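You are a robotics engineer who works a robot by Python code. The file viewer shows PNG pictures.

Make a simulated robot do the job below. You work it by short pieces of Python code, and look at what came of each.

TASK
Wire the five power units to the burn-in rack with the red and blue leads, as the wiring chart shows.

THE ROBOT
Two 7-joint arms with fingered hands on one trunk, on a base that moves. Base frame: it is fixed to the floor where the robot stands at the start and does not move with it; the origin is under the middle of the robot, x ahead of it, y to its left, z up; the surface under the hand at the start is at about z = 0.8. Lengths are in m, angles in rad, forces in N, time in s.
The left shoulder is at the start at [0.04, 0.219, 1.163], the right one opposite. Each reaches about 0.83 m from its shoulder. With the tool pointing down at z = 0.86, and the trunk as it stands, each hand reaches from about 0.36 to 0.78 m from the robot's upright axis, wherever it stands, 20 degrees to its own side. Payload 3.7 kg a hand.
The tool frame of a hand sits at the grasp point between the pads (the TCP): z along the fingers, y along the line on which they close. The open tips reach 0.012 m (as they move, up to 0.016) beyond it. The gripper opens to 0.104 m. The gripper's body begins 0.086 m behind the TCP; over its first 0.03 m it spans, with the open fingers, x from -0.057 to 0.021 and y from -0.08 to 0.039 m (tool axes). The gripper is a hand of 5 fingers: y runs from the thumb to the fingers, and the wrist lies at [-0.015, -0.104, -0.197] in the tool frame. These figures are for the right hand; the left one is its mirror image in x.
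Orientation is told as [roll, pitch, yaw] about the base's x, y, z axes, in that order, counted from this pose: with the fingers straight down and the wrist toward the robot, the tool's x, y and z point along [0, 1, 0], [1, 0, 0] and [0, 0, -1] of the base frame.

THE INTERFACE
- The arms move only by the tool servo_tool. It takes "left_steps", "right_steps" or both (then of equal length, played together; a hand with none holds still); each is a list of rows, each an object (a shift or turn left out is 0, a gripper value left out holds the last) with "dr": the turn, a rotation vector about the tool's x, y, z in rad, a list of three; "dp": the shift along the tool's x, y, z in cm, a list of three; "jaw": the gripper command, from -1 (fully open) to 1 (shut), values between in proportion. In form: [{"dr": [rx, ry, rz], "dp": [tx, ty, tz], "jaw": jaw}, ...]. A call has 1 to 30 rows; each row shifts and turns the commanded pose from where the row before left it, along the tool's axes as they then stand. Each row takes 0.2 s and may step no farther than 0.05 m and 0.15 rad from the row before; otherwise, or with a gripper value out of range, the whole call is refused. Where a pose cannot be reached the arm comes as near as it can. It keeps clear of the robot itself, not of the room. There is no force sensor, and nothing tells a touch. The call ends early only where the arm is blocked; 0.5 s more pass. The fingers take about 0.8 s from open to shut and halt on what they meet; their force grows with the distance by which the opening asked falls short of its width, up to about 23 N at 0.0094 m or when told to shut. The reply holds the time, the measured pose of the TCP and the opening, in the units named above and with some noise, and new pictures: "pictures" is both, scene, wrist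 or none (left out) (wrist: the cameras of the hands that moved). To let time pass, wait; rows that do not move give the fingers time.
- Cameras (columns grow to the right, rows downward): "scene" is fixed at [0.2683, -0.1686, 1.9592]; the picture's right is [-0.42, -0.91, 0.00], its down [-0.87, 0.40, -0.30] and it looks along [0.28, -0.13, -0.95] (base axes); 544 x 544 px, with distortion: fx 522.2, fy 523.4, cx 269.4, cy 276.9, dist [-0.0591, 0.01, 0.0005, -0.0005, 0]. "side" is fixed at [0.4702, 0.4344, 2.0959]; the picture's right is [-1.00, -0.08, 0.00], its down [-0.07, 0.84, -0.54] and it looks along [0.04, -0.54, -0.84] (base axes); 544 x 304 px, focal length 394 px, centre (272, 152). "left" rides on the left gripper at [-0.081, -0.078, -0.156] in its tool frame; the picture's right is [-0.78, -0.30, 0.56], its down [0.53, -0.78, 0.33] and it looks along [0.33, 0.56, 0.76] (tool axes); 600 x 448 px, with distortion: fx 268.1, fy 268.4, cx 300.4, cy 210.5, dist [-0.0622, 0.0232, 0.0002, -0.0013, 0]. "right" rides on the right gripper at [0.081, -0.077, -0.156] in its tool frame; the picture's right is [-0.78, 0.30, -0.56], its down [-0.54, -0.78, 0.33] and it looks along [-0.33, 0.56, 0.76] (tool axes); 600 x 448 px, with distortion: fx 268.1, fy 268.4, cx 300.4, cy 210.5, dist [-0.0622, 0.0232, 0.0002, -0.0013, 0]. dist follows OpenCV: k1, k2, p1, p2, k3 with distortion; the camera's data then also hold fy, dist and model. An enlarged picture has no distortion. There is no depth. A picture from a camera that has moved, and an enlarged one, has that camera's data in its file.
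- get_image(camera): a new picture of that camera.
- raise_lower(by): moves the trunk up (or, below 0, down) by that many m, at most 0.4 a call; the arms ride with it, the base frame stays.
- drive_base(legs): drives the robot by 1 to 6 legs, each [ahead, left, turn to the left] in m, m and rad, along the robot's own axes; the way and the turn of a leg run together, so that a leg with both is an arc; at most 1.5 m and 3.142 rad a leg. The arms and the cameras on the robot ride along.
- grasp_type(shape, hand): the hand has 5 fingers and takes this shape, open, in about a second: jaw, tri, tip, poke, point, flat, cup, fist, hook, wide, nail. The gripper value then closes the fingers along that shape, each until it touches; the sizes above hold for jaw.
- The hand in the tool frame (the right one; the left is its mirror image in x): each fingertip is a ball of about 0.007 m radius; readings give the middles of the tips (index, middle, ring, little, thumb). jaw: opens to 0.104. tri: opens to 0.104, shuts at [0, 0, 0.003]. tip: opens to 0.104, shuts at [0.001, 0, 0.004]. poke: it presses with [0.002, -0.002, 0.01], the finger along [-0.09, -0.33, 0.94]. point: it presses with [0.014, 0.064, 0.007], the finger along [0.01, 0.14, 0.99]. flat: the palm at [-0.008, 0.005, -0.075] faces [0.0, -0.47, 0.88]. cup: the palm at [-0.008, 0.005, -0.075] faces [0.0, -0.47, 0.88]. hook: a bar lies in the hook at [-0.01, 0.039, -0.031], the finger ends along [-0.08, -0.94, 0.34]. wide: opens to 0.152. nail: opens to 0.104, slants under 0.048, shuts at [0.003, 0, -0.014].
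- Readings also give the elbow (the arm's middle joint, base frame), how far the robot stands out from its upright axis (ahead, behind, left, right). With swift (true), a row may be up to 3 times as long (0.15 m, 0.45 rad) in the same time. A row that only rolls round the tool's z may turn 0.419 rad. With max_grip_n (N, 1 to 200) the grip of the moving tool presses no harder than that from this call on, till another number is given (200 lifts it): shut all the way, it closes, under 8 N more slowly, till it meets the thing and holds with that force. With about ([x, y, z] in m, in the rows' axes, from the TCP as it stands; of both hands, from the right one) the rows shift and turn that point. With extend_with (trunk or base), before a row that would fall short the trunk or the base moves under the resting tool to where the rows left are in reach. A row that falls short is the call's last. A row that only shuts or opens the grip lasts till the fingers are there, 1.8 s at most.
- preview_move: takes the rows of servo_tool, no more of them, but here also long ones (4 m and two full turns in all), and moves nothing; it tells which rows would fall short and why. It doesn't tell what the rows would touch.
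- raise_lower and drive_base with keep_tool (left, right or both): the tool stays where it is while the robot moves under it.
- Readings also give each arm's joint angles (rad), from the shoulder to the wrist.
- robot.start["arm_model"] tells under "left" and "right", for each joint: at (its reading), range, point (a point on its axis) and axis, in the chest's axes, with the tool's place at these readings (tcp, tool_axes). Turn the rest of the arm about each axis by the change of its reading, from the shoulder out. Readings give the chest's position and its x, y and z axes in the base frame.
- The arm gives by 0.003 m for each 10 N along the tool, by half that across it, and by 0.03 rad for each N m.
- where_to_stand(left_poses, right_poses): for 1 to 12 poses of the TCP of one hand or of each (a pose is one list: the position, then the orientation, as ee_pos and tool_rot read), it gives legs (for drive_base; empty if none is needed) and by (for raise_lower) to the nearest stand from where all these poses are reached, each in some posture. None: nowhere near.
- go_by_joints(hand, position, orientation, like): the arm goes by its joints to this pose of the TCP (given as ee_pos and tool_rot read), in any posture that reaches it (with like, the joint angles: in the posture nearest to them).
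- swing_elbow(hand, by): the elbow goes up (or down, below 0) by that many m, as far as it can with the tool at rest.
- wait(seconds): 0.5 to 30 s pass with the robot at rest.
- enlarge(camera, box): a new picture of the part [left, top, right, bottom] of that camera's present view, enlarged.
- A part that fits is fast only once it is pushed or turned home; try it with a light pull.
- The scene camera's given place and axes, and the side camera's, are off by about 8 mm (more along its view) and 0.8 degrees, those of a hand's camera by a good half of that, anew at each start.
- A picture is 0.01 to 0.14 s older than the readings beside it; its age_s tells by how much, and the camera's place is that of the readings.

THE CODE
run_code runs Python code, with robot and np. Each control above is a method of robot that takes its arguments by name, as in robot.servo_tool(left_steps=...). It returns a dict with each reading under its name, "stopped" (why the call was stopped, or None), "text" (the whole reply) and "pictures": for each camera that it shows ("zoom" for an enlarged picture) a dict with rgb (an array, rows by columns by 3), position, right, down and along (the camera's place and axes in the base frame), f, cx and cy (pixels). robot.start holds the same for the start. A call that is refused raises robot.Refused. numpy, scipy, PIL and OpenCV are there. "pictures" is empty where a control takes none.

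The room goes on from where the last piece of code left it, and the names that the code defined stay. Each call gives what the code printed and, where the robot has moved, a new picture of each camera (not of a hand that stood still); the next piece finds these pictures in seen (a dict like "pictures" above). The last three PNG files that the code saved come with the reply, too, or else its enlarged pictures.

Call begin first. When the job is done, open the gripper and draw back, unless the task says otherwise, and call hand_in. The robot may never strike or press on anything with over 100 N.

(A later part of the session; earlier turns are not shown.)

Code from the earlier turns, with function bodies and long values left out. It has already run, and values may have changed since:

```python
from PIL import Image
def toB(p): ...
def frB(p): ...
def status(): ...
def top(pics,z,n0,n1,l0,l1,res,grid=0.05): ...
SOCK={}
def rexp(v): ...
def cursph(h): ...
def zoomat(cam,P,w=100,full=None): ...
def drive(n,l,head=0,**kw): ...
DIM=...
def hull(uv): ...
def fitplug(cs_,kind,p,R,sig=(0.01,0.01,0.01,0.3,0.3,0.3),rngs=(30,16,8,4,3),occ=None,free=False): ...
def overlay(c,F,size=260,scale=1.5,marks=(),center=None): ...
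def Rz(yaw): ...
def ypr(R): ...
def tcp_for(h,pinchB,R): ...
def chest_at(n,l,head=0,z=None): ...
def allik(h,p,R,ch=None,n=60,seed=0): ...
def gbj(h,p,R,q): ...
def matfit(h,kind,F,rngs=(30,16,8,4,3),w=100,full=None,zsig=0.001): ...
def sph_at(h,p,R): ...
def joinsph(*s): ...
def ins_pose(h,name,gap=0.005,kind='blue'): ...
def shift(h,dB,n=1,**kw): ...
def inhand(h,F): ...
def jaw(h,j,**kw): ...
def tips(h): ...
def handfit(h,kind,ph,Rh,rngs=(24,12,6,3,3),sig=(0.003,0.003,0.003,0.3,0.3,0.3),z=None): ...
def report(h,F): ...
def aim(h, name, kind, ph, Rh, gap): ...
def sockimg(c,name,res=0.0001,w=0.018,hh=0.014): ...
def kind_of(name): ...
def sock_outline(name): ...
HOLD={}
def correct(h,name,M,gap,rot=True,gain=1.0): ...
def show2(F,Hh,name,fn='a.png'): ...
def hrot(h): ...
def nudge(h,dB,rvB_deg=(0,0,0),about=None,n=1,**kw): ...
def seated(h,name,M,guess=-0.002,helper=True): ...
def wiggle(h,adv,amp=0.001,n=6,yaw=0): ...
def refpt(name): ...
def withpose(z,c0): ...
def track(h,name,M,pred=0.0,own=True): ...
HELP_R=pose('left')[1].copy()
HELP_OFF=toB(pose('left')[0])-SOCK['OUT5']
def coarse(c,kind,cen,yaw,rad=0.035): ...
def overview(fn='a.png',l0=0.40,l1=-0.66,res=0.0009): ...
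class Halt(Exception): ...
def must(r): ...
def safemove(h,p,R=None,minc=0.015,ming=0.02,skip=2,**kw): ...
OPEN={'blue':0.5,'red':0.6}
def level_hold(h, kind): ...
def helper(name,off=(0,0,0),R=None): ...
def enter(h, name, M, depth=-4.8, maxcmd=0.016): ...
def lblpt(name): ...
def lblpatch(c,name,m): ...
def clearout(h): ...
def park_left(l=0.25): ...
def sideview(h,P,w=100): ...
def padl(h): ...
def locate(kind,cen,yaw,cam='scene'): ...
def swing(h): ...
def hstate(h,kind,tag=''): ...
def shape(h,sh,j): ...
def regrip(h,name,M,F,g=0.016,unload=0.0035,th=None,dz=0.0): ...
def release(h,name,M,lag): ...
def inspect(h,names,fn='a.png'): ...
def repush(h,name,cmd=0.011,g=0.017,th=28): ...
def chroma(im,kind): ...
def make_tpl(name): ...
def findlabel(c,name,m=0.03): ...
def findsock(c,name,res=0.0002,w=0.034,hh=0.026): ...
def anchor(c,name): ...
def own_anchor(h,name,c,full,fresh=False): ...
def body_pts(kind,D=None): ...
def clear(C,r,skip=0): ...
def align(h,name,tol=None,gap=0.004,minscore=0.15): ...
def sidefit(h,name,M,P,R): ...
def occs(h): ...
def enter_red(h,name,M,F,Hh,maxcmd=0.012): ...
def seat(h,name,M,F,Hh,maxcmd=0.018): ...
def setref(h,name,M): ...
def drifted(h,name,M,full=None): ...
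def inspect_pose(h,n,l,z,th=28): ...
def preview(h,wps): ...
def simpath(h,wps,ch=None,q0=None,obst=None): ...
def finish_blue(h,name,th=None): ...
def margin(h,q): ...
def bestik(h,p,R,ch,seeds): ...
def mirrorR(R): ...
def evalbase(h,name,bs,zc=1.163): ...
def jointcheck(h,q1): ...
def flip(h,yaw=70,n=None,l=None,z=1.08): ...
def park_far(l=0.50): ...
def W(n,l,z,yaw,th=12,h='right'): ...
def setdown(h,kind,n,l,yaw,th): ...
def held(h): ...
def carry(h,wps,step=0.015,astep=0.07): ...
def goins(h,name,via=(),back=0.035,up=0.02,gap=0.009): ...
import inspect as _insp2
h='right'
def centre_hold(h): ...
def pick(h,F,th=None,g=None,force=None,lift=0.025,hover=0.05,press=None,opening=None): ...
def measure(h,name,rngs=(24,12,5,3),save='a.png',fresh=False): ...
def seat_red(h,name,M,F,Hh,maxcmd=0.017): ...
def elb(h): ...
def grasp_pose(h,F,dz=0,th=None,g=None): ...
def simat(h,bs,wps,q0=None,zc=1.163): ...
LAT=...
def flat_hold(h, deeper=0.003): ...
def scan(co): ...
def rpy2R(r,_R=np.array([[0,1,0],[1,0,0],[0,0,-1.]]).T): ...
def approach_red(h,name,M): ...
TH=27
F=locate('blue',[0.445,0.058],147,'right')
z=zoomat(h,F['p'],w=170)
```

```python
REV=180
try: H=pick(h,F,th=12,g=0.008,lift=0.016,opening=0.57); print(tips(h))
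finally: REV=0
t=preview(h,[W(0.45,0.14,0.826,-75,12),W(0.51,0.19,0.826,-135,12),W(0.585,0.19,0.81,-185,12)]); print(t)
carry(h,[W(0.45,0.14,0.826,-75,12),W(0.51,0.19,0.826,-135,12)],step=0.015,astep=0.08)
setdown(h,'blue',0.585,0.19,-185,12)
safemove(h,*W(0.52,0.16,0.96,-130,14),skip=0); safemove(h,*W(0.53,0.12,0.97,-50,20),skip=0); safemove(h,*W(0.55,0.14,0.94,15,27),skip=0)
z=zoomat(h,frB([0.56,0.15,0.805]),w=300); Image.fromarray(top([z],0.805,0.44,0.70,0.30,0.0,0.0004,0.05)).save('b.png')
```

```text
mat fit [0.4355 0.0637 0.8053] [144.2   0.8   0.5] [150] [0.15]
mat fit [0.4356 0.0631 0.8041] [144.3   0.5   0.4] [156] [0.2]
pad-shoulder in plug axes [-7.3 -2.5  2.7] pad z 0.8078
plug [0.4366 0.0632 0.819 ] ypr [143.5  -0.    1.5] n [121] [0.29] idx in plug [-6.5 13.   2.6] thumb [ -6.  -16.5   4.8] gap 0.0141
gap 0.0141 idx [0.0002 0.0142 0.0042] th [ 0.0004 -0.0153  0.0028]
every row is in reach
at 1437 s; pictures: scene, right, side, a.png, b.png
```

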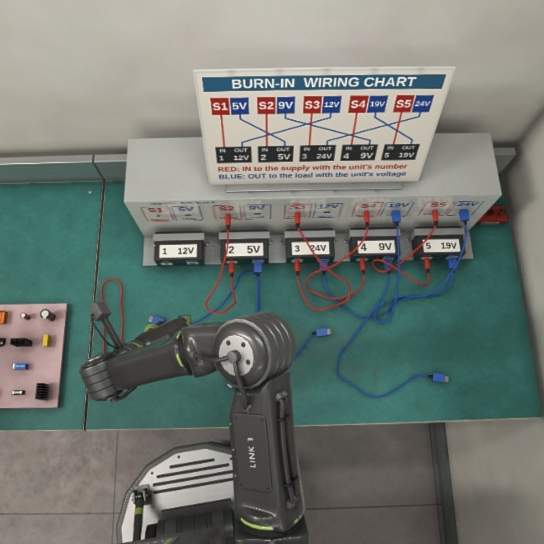

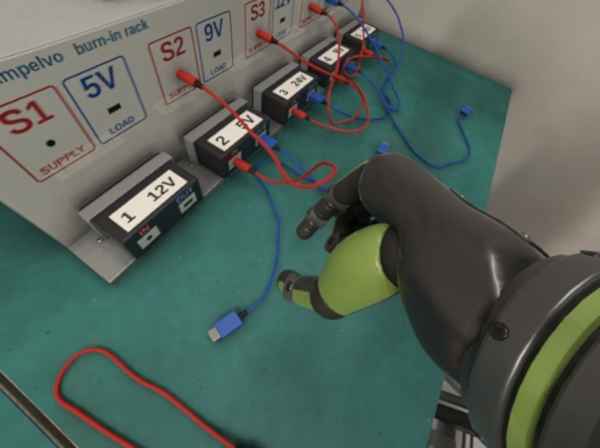

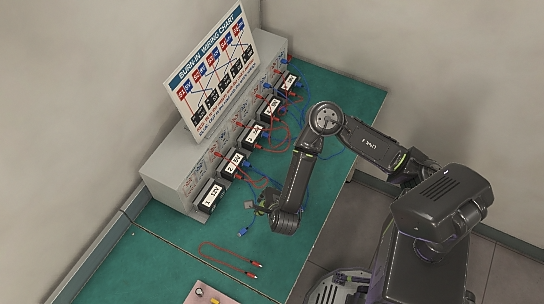

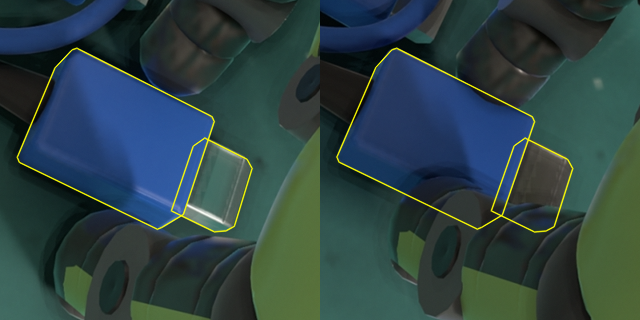

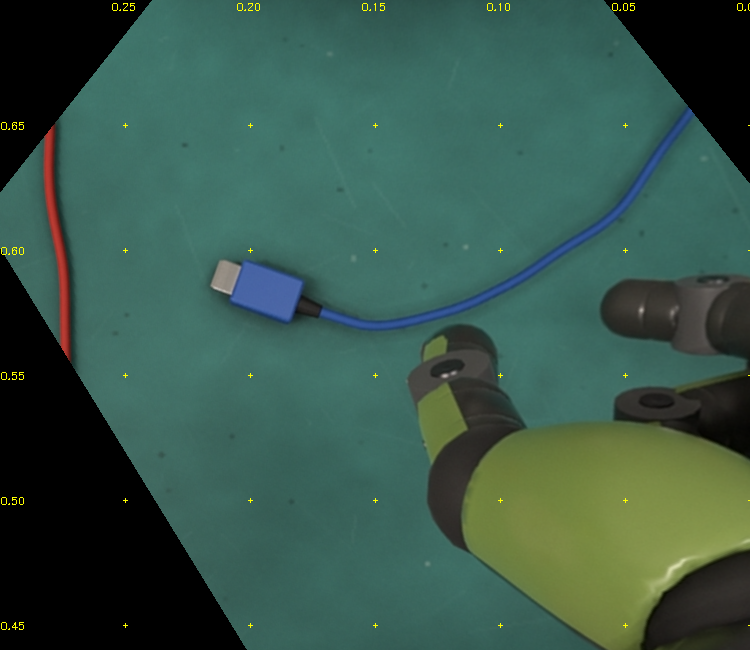

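```python
F=locate('blue',[0.584,0.193],73,'right')
safemove(h,*W(0.55,0.08,1.0,0,27),skip=0)
z=zoomat(h,frB([0.58,0.0,0.805]),w=330); Image.fromarray(z['rgb']).save('b.png')
safemove(h,*W(0.55,-0.25,1.04,0,22),skip=0); overview(l0=0.38,l1=-0.42,res=0.0007)
```

```text
located [0.5876 0.2055 0.8048] [70.1  0.2  0.1] [109] [0.1]
at 1441 s; pictures: scene, right, side, b.png, a.png
```

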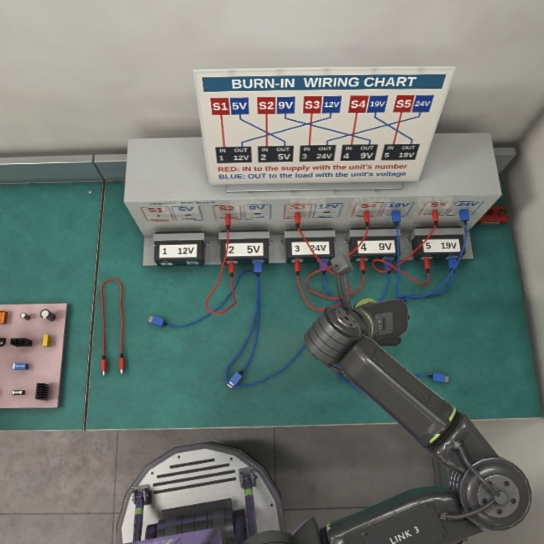

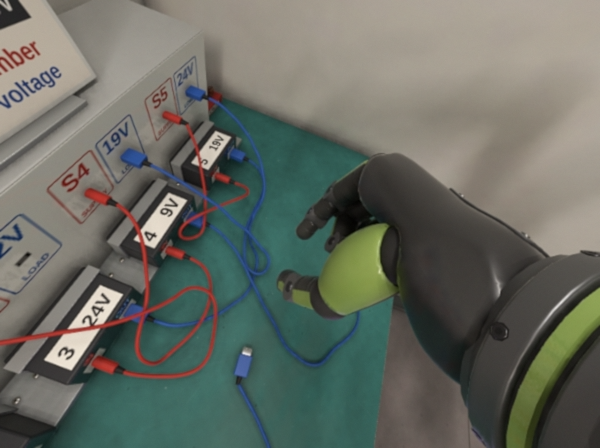

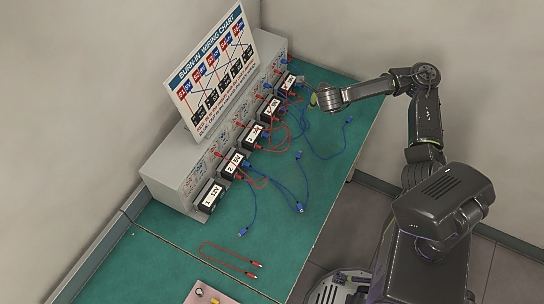

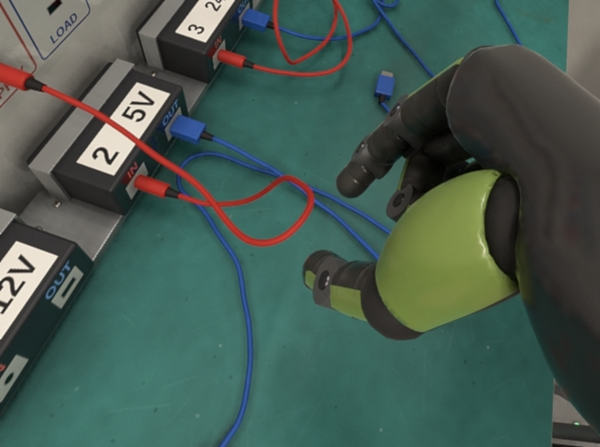

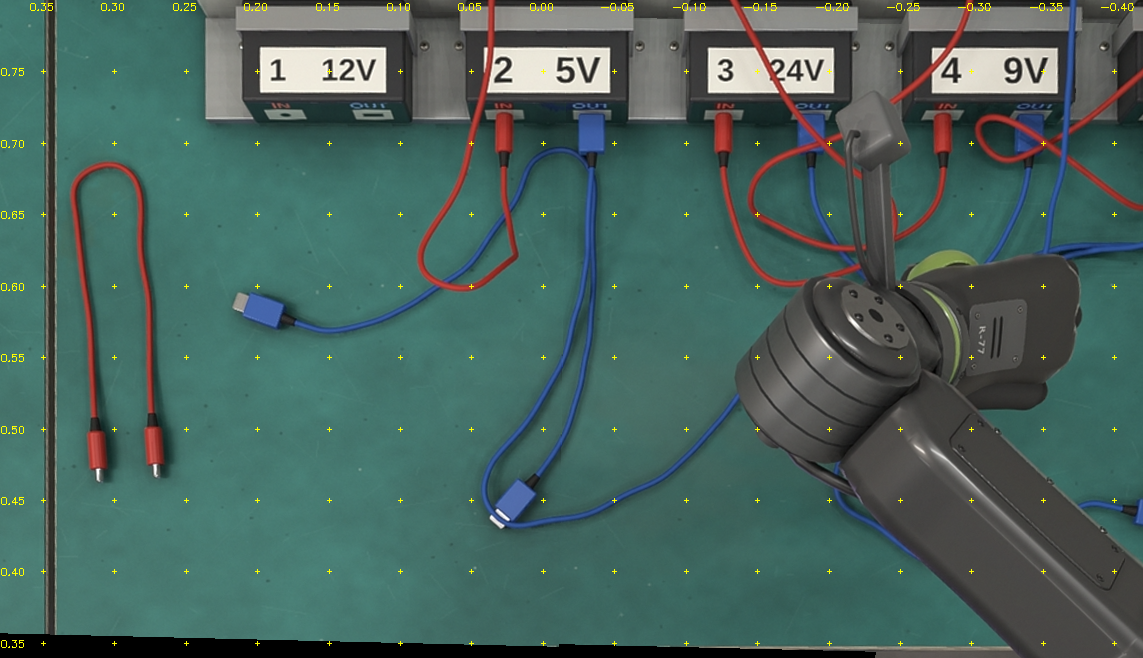

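```python
safemove(h,*W(0.55,0.1,0.98,40,27),skip=0); safemove(h,*grasp_pose(h,F,0.07,27),skip=0)
H=pick(h,F,th=27,g=0.0135); print(tips(h))
name='OUT1'
carry(h,[W(0.60,0.20,0.86,35,27),W(0.65,0.16,0.86,5,27)],step=0.015,astep=0.07)
H=handfit(h,'blue',*HOLD[h],rngs=(40,24,12,6,3),sig=(0.002,0.002,0.001,0.1,0.03,0.15)); HOLD[h]=inhand(h,H); report(h,H)
goins(h,name,back=0.028,up=0.012)
helper(name); print(clear(*cursph('left')),elb('left'))
M=align(h,name)
```

```text
mat fit [0.5877 0.2068 0.8047] [69.8  0.5 -0.4] [122] [0.09]
mat fit [0.5864 0.2075 0.8049] [69.9  0.5 -0.4] [132] [0.17]
pad-shoulder in plug axes [-12.3   2.2   4.5] pad z 0.809
plug [0.5852 0.2067 0.829 ] ypr [73.3 -0.  -1.9] n [91] [0.13] idx in plug [-11.5 -12.5   4.3] thumb [-11.9  14.4   6.4] gap 0.0152
gap 0.0152 idx [0.0009 0.0124 0.0047] th [-0.0004 -0.0145  0.0026]
plug [0.6615 0.1628 0.8549] ypr [ 6.1 -1.4 -3.8] n [97] [0.27] idx in plug [-11.8 -12.9   3.3] thumb [-11.4  15.3   8.5] gap 0.0156
anchor score 0.93 [ 1.4  2.3 -0.6]
plug [0.6927 0.1156 0.8266] ypr [ 0.   0.5 -0.4] n [91] [0.22] idx in plug [-10.2 -13.8   3.5] thumb [-9.8 14.3  4.5] gap 0.0143
Traceback (most recent call last):
  File "code210", line 7, in <module>
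    helper(name); print(clear(*cursph('left')),elb('left'))
    ~~~~~~^^^^^^
  File "code44", line 12, in helper
    safemove('left',frB(SOCK[name]+HELP_OFF+off),HELP_R if R is None else R,skip=0)
    ~~~~~~~~^^^^^^^^^^^^^^^^^^^^^^^^^^^^^^^^^^^^^^^^^^^^^^^^^^^^^^^^^^^^^^^^^^^^^^^
  File "code41", line 28, in safemove
    if c[0]<minc or g<ming: raise Halt('path: clear %s armgap %.3f ik %.4f'%(c,g,e))
                            ^^^^^^^^^^^^^^^^^^^^^^^^^^^^^^^^^^^^^^^^^^^^^^^^^^^^^^^^
Halt: path: clear (-0.0006, 'foam') armgap 0.076 ik 0.0000
at 1459 s; pictures: scene, right, side, a.png
```

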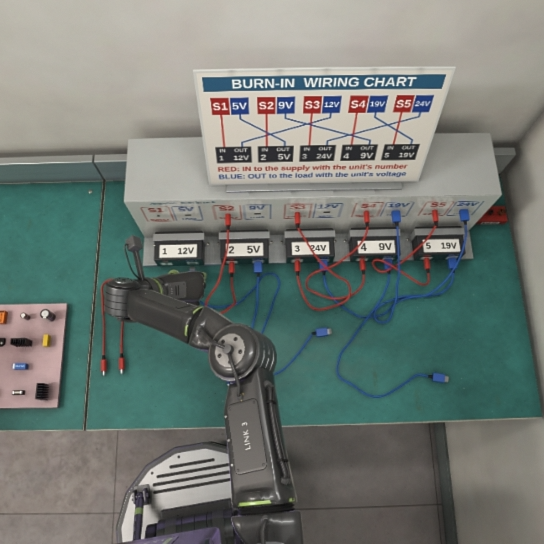

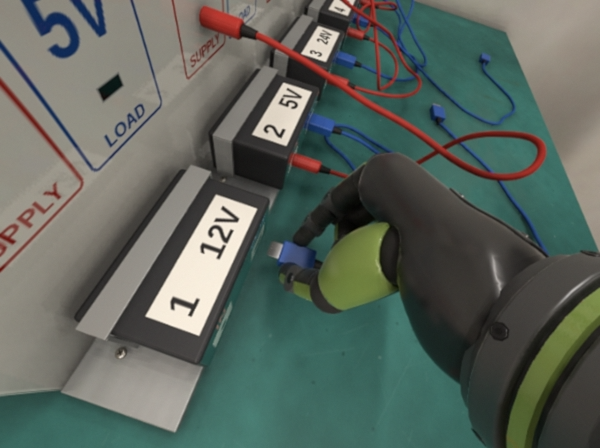

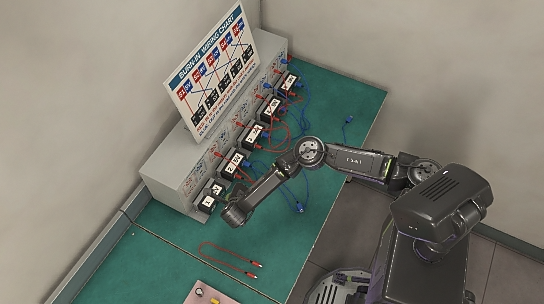

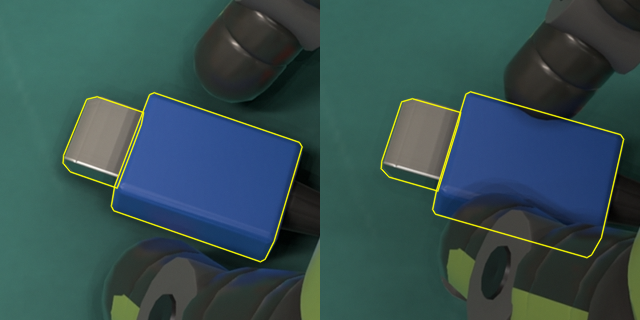

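```python
status()
```

```text
left B [0.5145 0.6621 1.0787] z [ 0.47 -0.86  0.18] x [-0.86 -0.49 -0.12] gap 0.0075 tip elb [0.128 0.692 1.133] q [ 1.22  1.29 -1.11  1.03  2.52 -1.46  1.55]
right B [0.68   0.1142 0.8341] z [ 0.43 -0.01 -0.9 ] x [ 0.9  -0.02  0.43] gap 0.0143 tip elb [ 0.447 -0.015  1.121] q [ 1.47  0.08 -1.98  1.06 -2.05  1.66 -0.17]
base B [0.0611 0.1597] head 8.1 chest z 1.1609 t 1458.6
at 1459 s; pictures: none, as the robot has not moved
```

```python
print(HELP_OFF, HELP_R.round(2))
for off in ([0,0,0],[0,0,0.02],[0,-0.01,0.03],[0,0,0.04]):
    print(off)
    simpath('left',[(frB(SOCK['OUT1']+HELP_OFF+off),HELP_R)])
```

```text
[-0.1598  0.2136  0.0841] [[-0.73 -0.03 -0.68]
 [ 0.67 -0.21 -0.71]
 [-0.12 -0.98  0.18]]
[0, 0, 0]
    [0.55 0.33 0.91] (-0.0006, 'foam') 0.08 0.0 [ 1.15  0.49 -1.29  0.78  2.34 -1.6   1.18]
[0, 0, 0.02]
    [0.55 0.33 0.93] (0.0187, 'foam') 0.07 0.0 [ 1.17  0.52 -1.28  0.83  2.35 -1.6   1.23]
[0, -0.01, 0.03]
    [0.55 0.32 0.94] (0.031, 'foam') 0.05 0.0 [ 1.18  0.52 -1.28  0.88  2.35 -1.58  1.27]
[0, 0, 0.04]
    [0.55 0.33 0.95] (0.0384, 'foam') 0.06 0.0 [ 1.19  0.54 -1.27  0.88  2.36 -1.6   1.27]
at 1459 s; pictures: none, as the robot has not moved
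```

```python
helper(name,off=[0,0,0.025])
M=align(h,name)
```

```text
OUT1  tip [-9.18  0.82 -2.05] ypr [ 1.4 -0.1 -0.5] n [85, 52] [0.17, 0.24] shifts [ 0.7  1.3 -0.5] [-1.1  1.3 -3. ] [0.52, 0.41] ph [ 7.7 -1.2 13.3]
OUT1  tip [-5.15 -0.1  -0.2 ] ypr [ 1.2 -0.1 -0.5] n [77, 45] [0.2, 0.21] shifts [ 0.9  2.8 -1.1] [-1.1  1.4 -3.1] [0.36, 0.35] ph [ 6.6  0.9 13.7]
at 1463 s; pictures: scene, right, left, side, a.png
```

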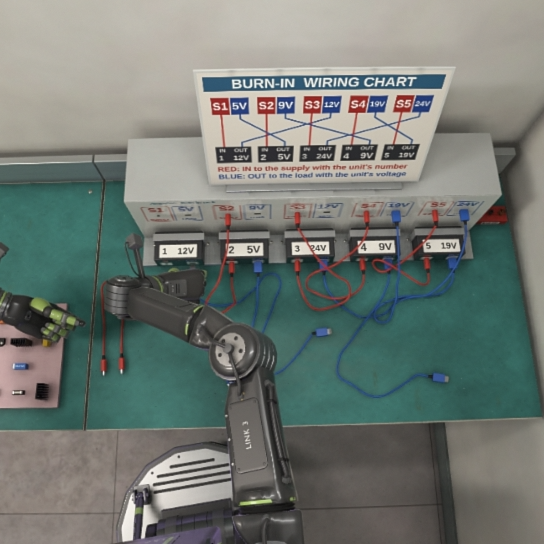

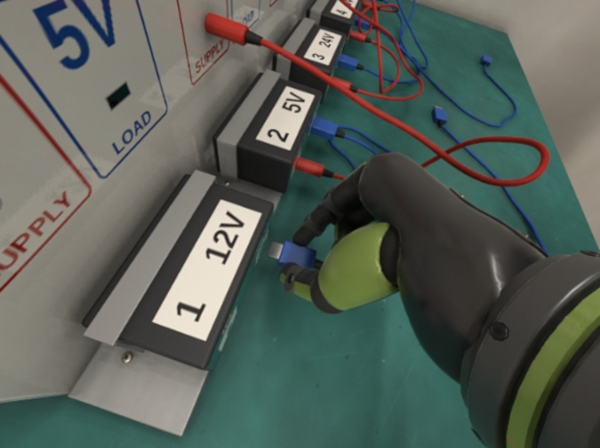

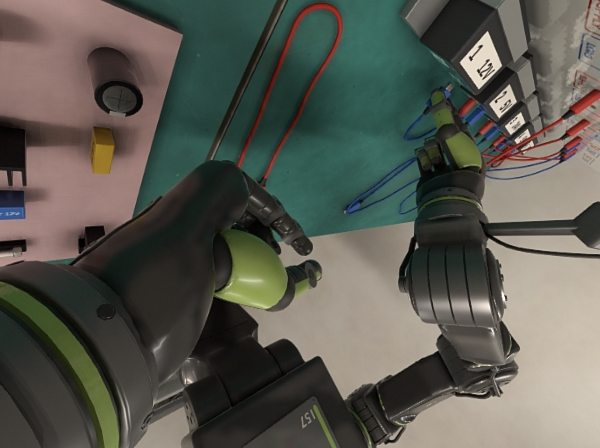

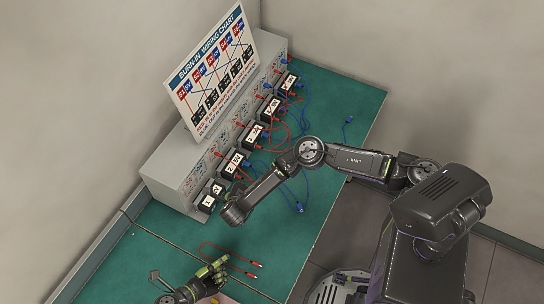

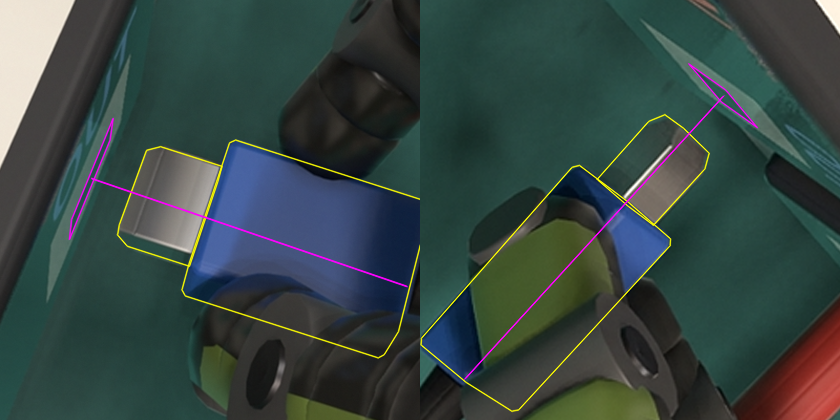

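```python
F,Hh=enter(h,name,M)
```

```text
sh [-8.7 -0.2 -0.1] pitch -0.8 [52] drift [-0.   0.  -0.1] | own yaw 1.4 pad-sh [-11.9  -0.6   6. ] [83] | tcp [688.4 113.5 836.5] gap 0.0143
  sh [-7.4 -0.2 -0.3] pitch -1.3 [47] drift [-0.2  0.1  0. ] | own yaw -0.4 pad-sh [-11.7   0.3   5.4] [85] | tcp [690.7 115.1 836.2] gap 0.0144
  sh [-6.9 -0.1  0.2] pitch 1.4 [45] drift [-0.7  0.3  0.5] | own yaw 4.6 pad-sh [-10.2   0.2   5.2] [86] | tcp [692.2 115.  836.5] gap 0.0144
  sh [-5.5 -0.1  0.4] pitch 2.4 [37] drift [-0.9  0.3  0.5] | own yaw 3.6 pad-sh [-8.1  0.6  4.5] [81] | tcp [696.5 114.3 835.9] gap 0.0151
  sh [-4.1  0.1 -0. ] pitch 1.0 [39] drift [-1.1  0.4  0.6] | own yaw 0.6 pad-sh [-8.9  1.8  4.4] [82] | tcp [697.3 116.9 836.9] gap 0.015
at 1466 s; pictures: scene, right, side, a.png
```

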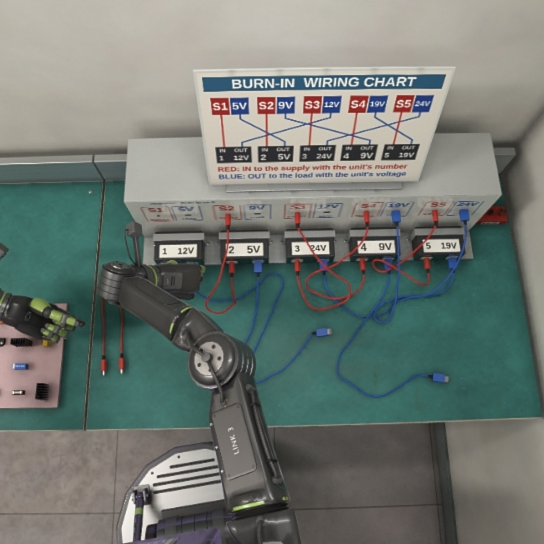

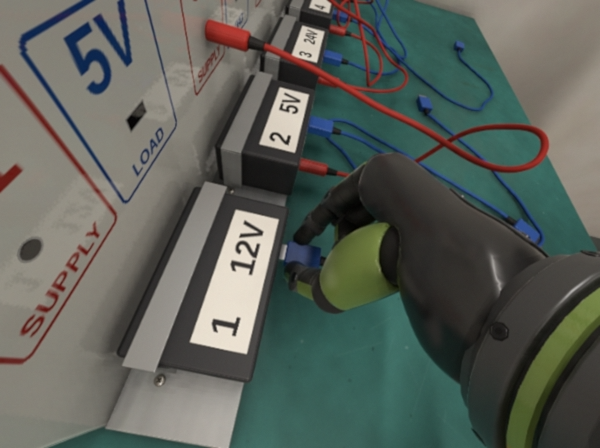

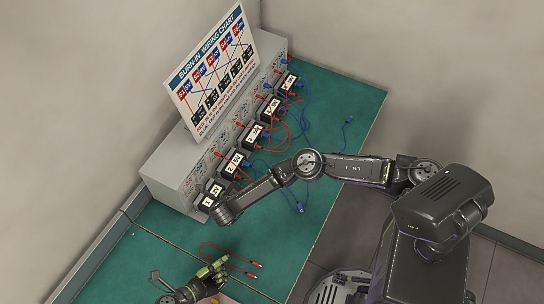

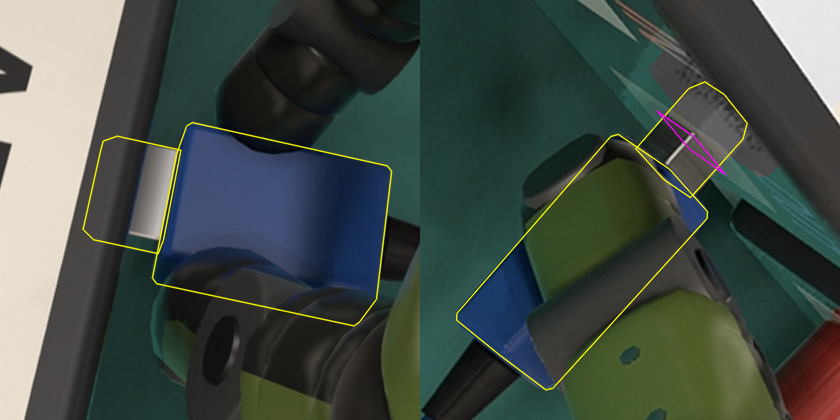

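```python
print(toB(M['d0']))
regrip(h,name,M,F,g=0.017,th=28,dz=0.002+toB(M['d0'])[2])
```

```text
[ 0.0009  0.0028 -0.0011]
  sh [-4.   0.   0.2] pitch 0.2 [71] drift [-0.  0. -0.] | own yaw 0.0 pad-sh [-17.1  -1.4  -0.1] [198] | tcp [687.  113.5 832.2] gap 0.0275
  sh [-4.2  0.   0.4] pitch 1.1 [61] drift [ 0.   0.  -0.1] | own yaw 1.2 pad-sh [-16.9   0.2  -1.2] [115] | tcp [687.9 114.6 831.1] gap 0.0113
at 1471 s; pictures: scene, right, side, 3711_zoom.png, 3712_zoom.png, 3714_zoom.png
```

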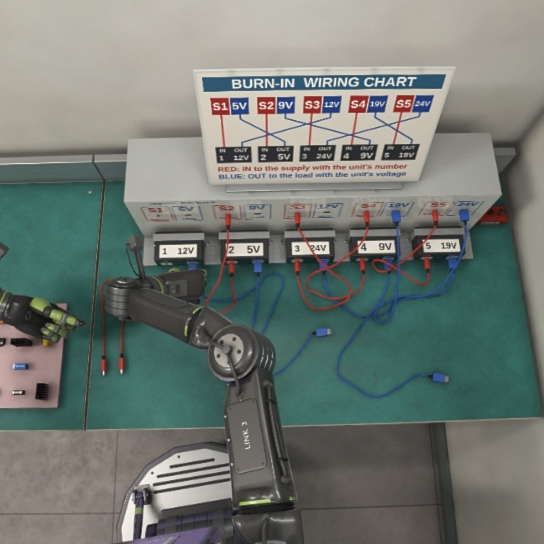

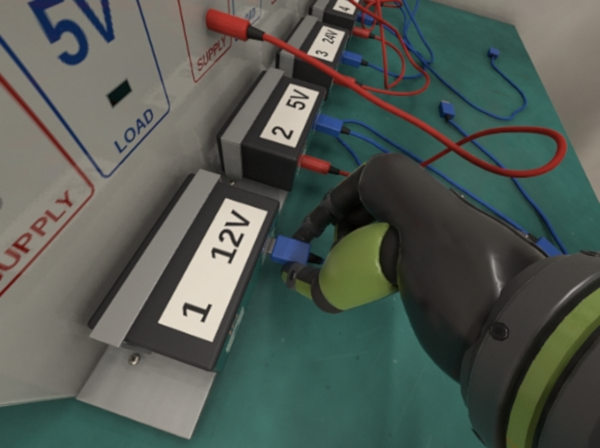

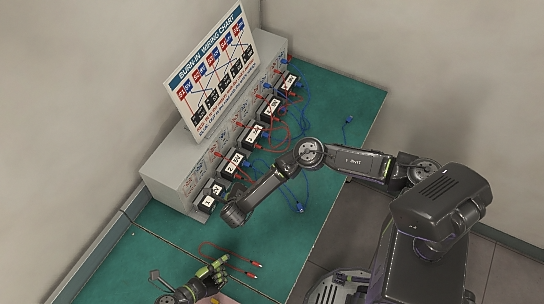

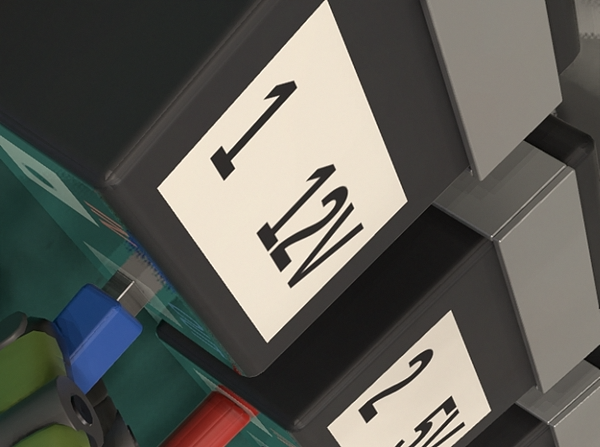

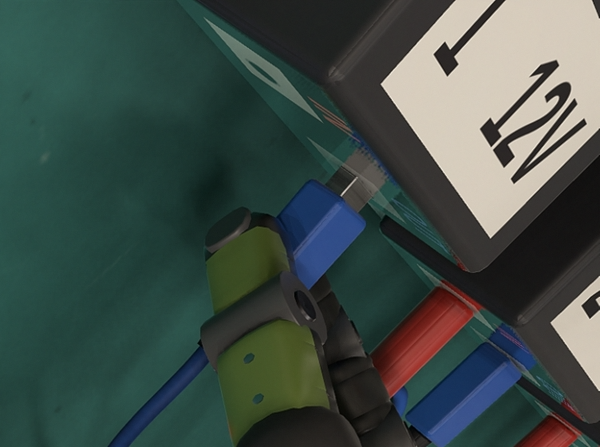

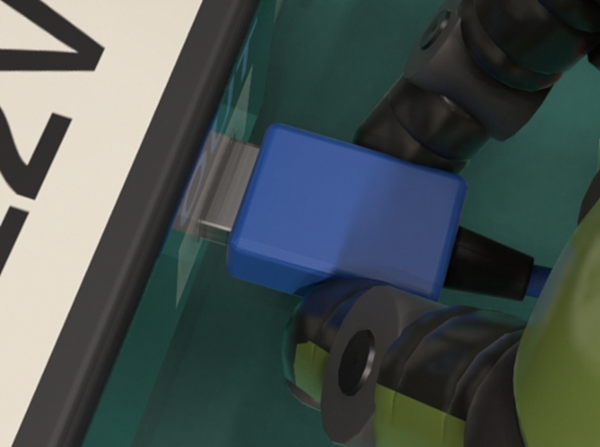

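```python
F,Hh=track(h,name,M)
F,Hh,lag=seat(h,name,M,F,Hh)
```

```text
sh [-4.2 -0.   0.3] pitch 1.1 [61] drift [ 0.   0.  -0.1] | own yaw 1.0 pad-sh [-16.8  -0.1  -1.9] [122] | tcp [687.9 114.6 831.1] gap 0.0113
  sh [-4.2 -0.   0.6] pitch 1.9 [55] drift [-0.5  0.2  0.3] | own yaw 2.6 pad-sh [-16.2   0.3  -1. ] [125] | tcp [688.8 114.4 832.9] gap 0.0114
  sh [-4.1 -0.   0.3] pitch 1.0 [52] drift [-0.7  0.2  0.5] | own yaw 2.0 pad-sh [-15.3  -0.1  -1.1] [123] | tcp [690.1 114.9 832.1] gap 0.0111
  sh [-4.  -0.   0.3] pitch 1.5 [55] drift [-1.   0.3  0.7] | own yaw 1.2 pad-sh [-15.7   1.   -1.2] [125] | tcp [690.3 115.3 832.4] gap 0.0111
  sh [-0.1 -0.1  0.2] pitch 1.4 [57] drift [-0.5  0.1  0.4] | own yaw -0.3 pad-sh [-16.8   0.3  -0.8] [102] | tcp [693.5 115.  832.3] gap 0.0111
  sh [ 1.3 -0.1  0.3] pitch -1.0 [39] drift [-0.9  0.2  0.7] | own yaw -0.4 pad-sh [-18.4   0.9  -0.4] [104] | tcp [693.7 116.3 832.2] gap 0.0111
  sh [ 1.3 -0.1  0.3] pitch -1.3 [35] drift [-1.4  0.4  1.1] | own yaw -0.3 pad-sh [-15.6   0.9  -0.8] [104] | tcp [695.1 115.8 831.9] gap 0.0106
cmd 0.014 lag 9.8
at 1475 s; pictures: scene, right, side, b.png
```

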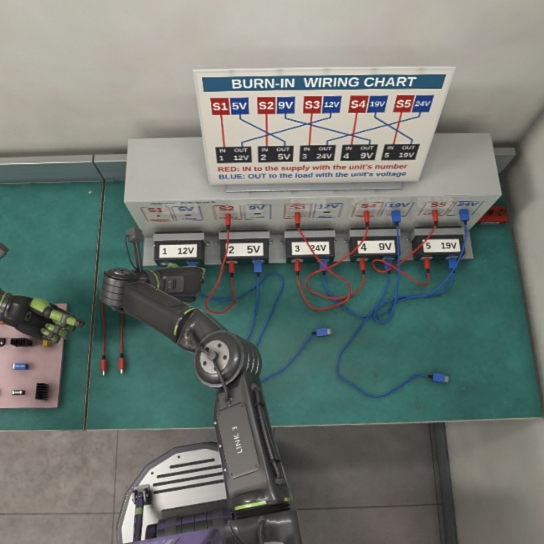

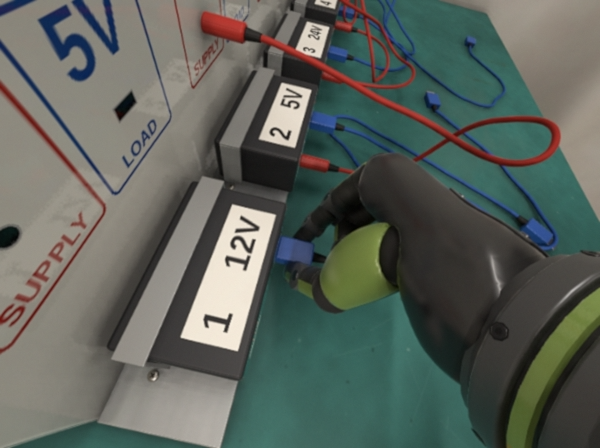

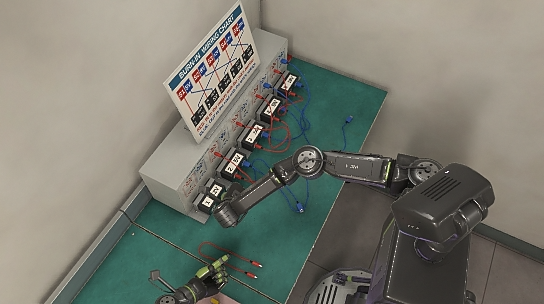

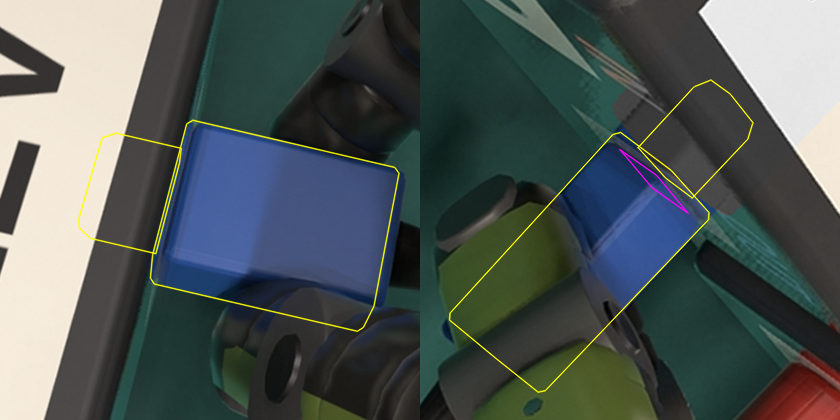

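```python
release(h,name,M,lag)
track(h,name,M,own=False)
clearout(h)
status()
```

```text
sh [ 1.3 -0.1  0.2] pitch -0.9 [39] drift [-0.1  0.   0.1]  | tcp [690.8 115.1 836.7] gap 0.0323
left B [0.552  0.3284 0.9363] z [-0.34 -0.92  0.17] x [-0.94  0.33 -0.12] gap 0.0075 tip elb [0.311 0.564 1.054] q [ 1.18  0.54 -1.27  0.87  2.35 -1.6   1.25]
right B [0.6421 0.115  0.9245] z [ 0.46 -0.05 -0.89] x [ 0.88 -0.1   0.47] gap 0.0323 tip elb [ 0.448 -0.039  1.176] q [ 1.65  0.15 -1.9   1.33 -1.93  1.88 -0.  ]
base B [0.0611 0.1597] head 8.1 chest z 1.1572 t 1479.6
at 1480 s; pictures: scene, right, side, 3762_zoom.png, 3763_zoom.png
```

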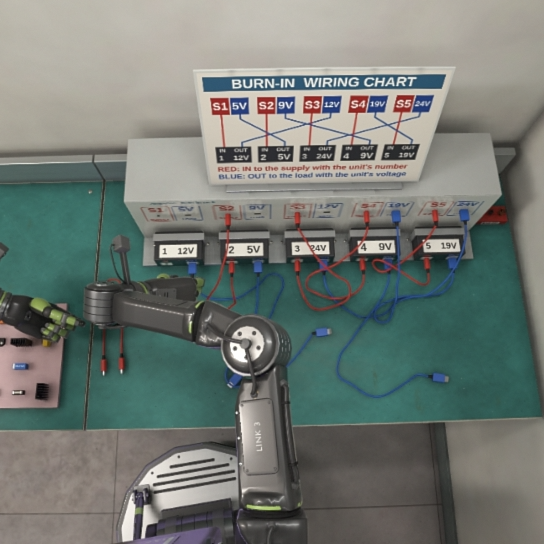

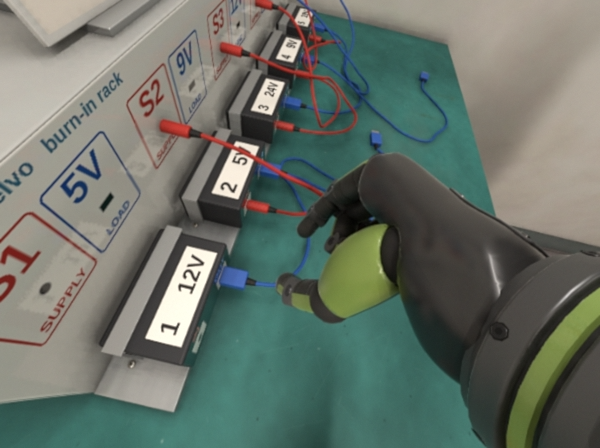

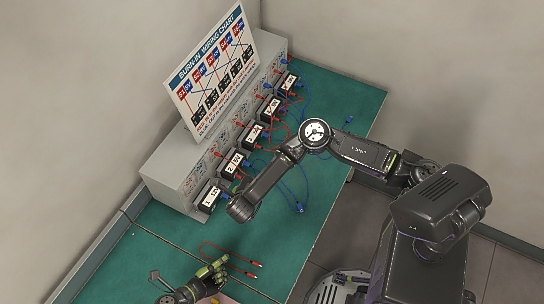

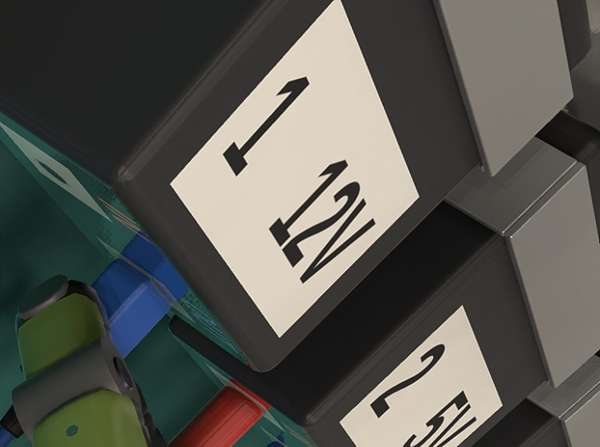

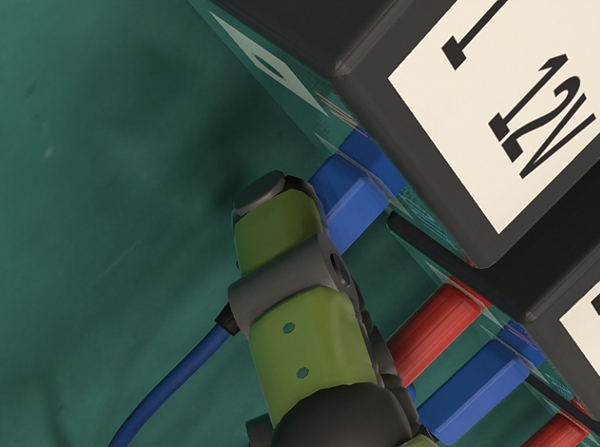

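```python
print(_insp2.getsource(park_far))
must(nudge('left',[-0.02,0.05,0.10],n=4))
park_far(0.66)
inspect_pose(h,0.70,0.16,1.12)
inspect(h,['OUT1','IN2','OUT2'])
status()
```

```text
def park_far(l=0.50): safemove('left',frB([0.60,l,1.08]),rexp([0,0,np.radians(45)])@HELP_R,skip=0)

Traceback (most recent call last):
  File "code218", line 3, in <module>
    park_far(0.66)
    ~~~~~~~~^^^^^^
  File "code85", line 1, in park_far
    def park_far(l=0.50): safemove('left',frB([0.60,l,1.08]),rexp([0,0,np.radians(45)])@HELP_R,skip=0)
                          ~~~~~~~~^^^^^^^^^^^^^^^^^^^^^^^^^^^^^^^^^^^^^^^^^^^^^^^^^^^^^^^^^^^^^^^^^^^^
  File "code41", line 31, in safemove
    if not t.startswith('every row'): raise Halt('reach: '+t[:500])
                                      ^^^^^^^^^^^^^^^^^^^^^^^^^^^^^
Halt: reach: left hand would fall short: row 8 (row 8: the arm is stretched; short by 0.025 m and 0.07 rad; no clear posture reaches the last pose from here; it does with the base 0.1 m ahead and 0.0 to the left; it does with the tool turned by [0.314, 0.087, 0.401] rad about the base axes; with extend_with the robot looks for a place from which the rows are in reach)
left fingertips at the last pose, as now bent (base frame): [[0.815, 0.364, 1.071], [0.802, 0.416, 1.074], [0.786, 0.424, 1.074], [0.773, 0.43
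at 1481 s; pictures: scene, left, side
```

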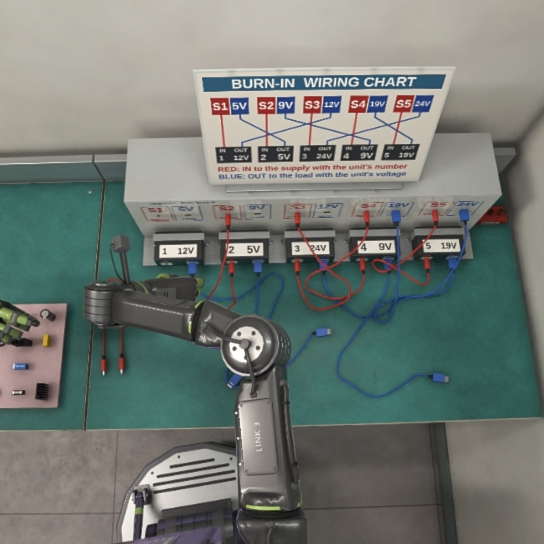

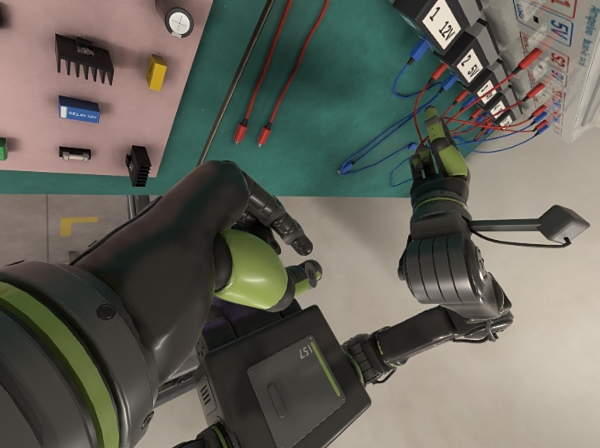

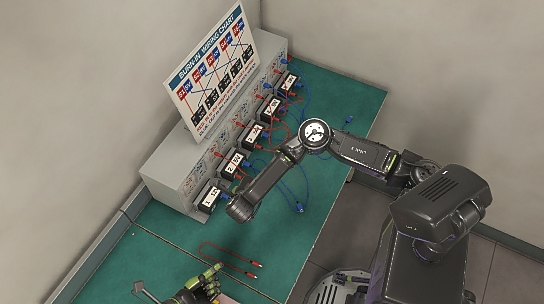

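```python
PARK_R=rexp([0,0,np.radians(45)])@HELP_R
safemove('left',frB([0.515,0.66,1.08]),PARK_R,skip=0)
inspect_pose(h,0.70,0.16,1.12)
inspect(h,['OUT1','IN2','OUT2'])
status()
```

```text
camera at [0.6999 0.1652 1.1193]
left B [0.5176 0.6601 1.0798] z [ 0.41 -0.9   0.18] x [-0.9  -0.43 -0.12] gap 0.0075 tip elb [0.154 0.688 1.13 ] q [ 1.24  1.21 -1.08  0.91  2.48 -1.58  1.51]
right B [0.7005 0.0848 0.9429] z [ 0.47 -0.   -0.88] x [ 0.88 -0.    0.47] gap 0.0323 tip elb [ 0.45  -0.057  1.19 ] q [ 1.68  0.22 -1.94  1.24 -2.    1.73 -0.25]
base B [0.0611 0.1597] head 8.1 chest z 1.1605 t 1484.2
at 1484 s; pictures: scene, right, left, side, a.png
```

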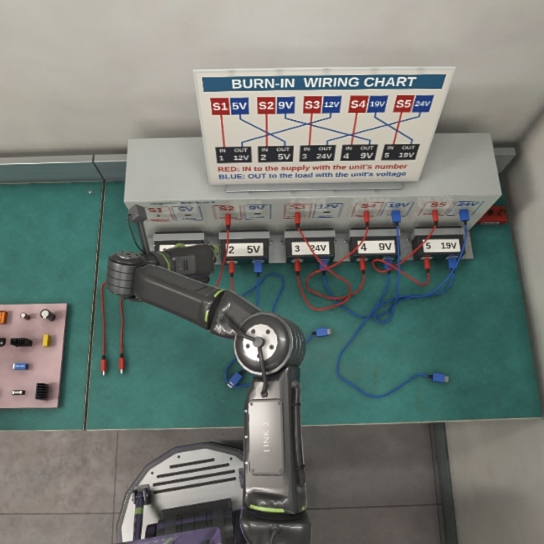

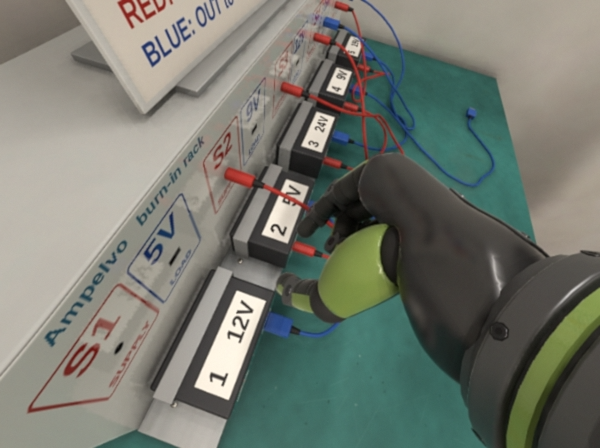

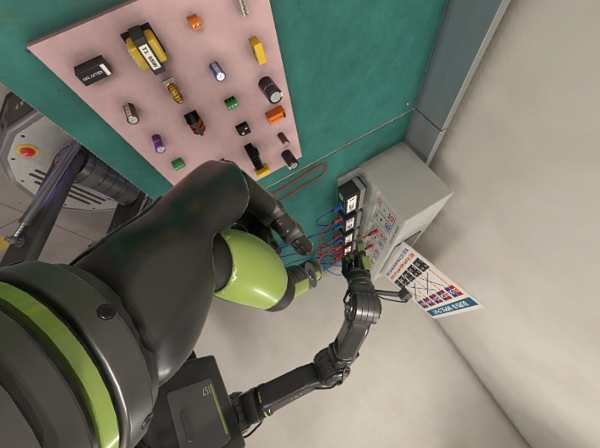

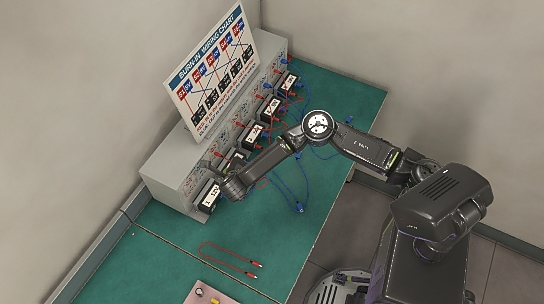

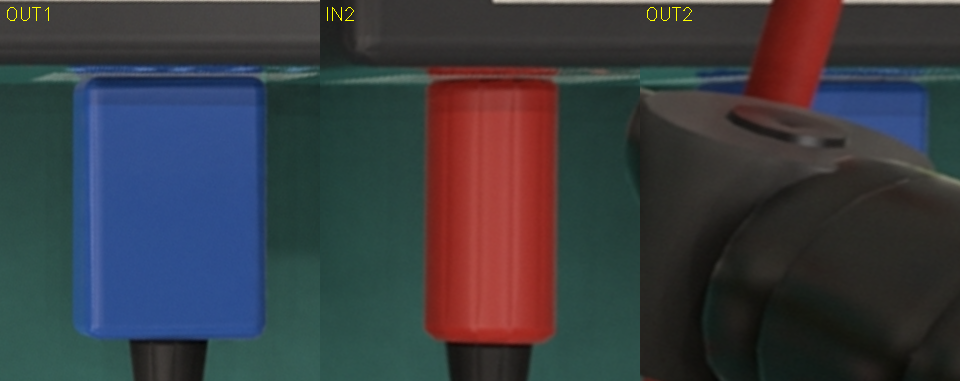

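```python
must(nudge(h,[-0.06,0.0,0.07],n=4))
print(REV,LAT,TH,OPEN,DIM)
```

```text
0 0 27 {'blue': 0.5, 'red': 0.6} {'blue': {'L': 0.0254, 'w': 0.00875, 't': 0.0048, 'pl': 0.0093, 'pw': 0.0058, 'pt': 0.00225}, 'red': {'L': 0.0257, 'w': 0.00578, 't': 0.00578, 'pl': 0.0093, 'pw': 0.00275, 'pt': 0.00275}}
at 1486 s; pictures: scene, right, side
```

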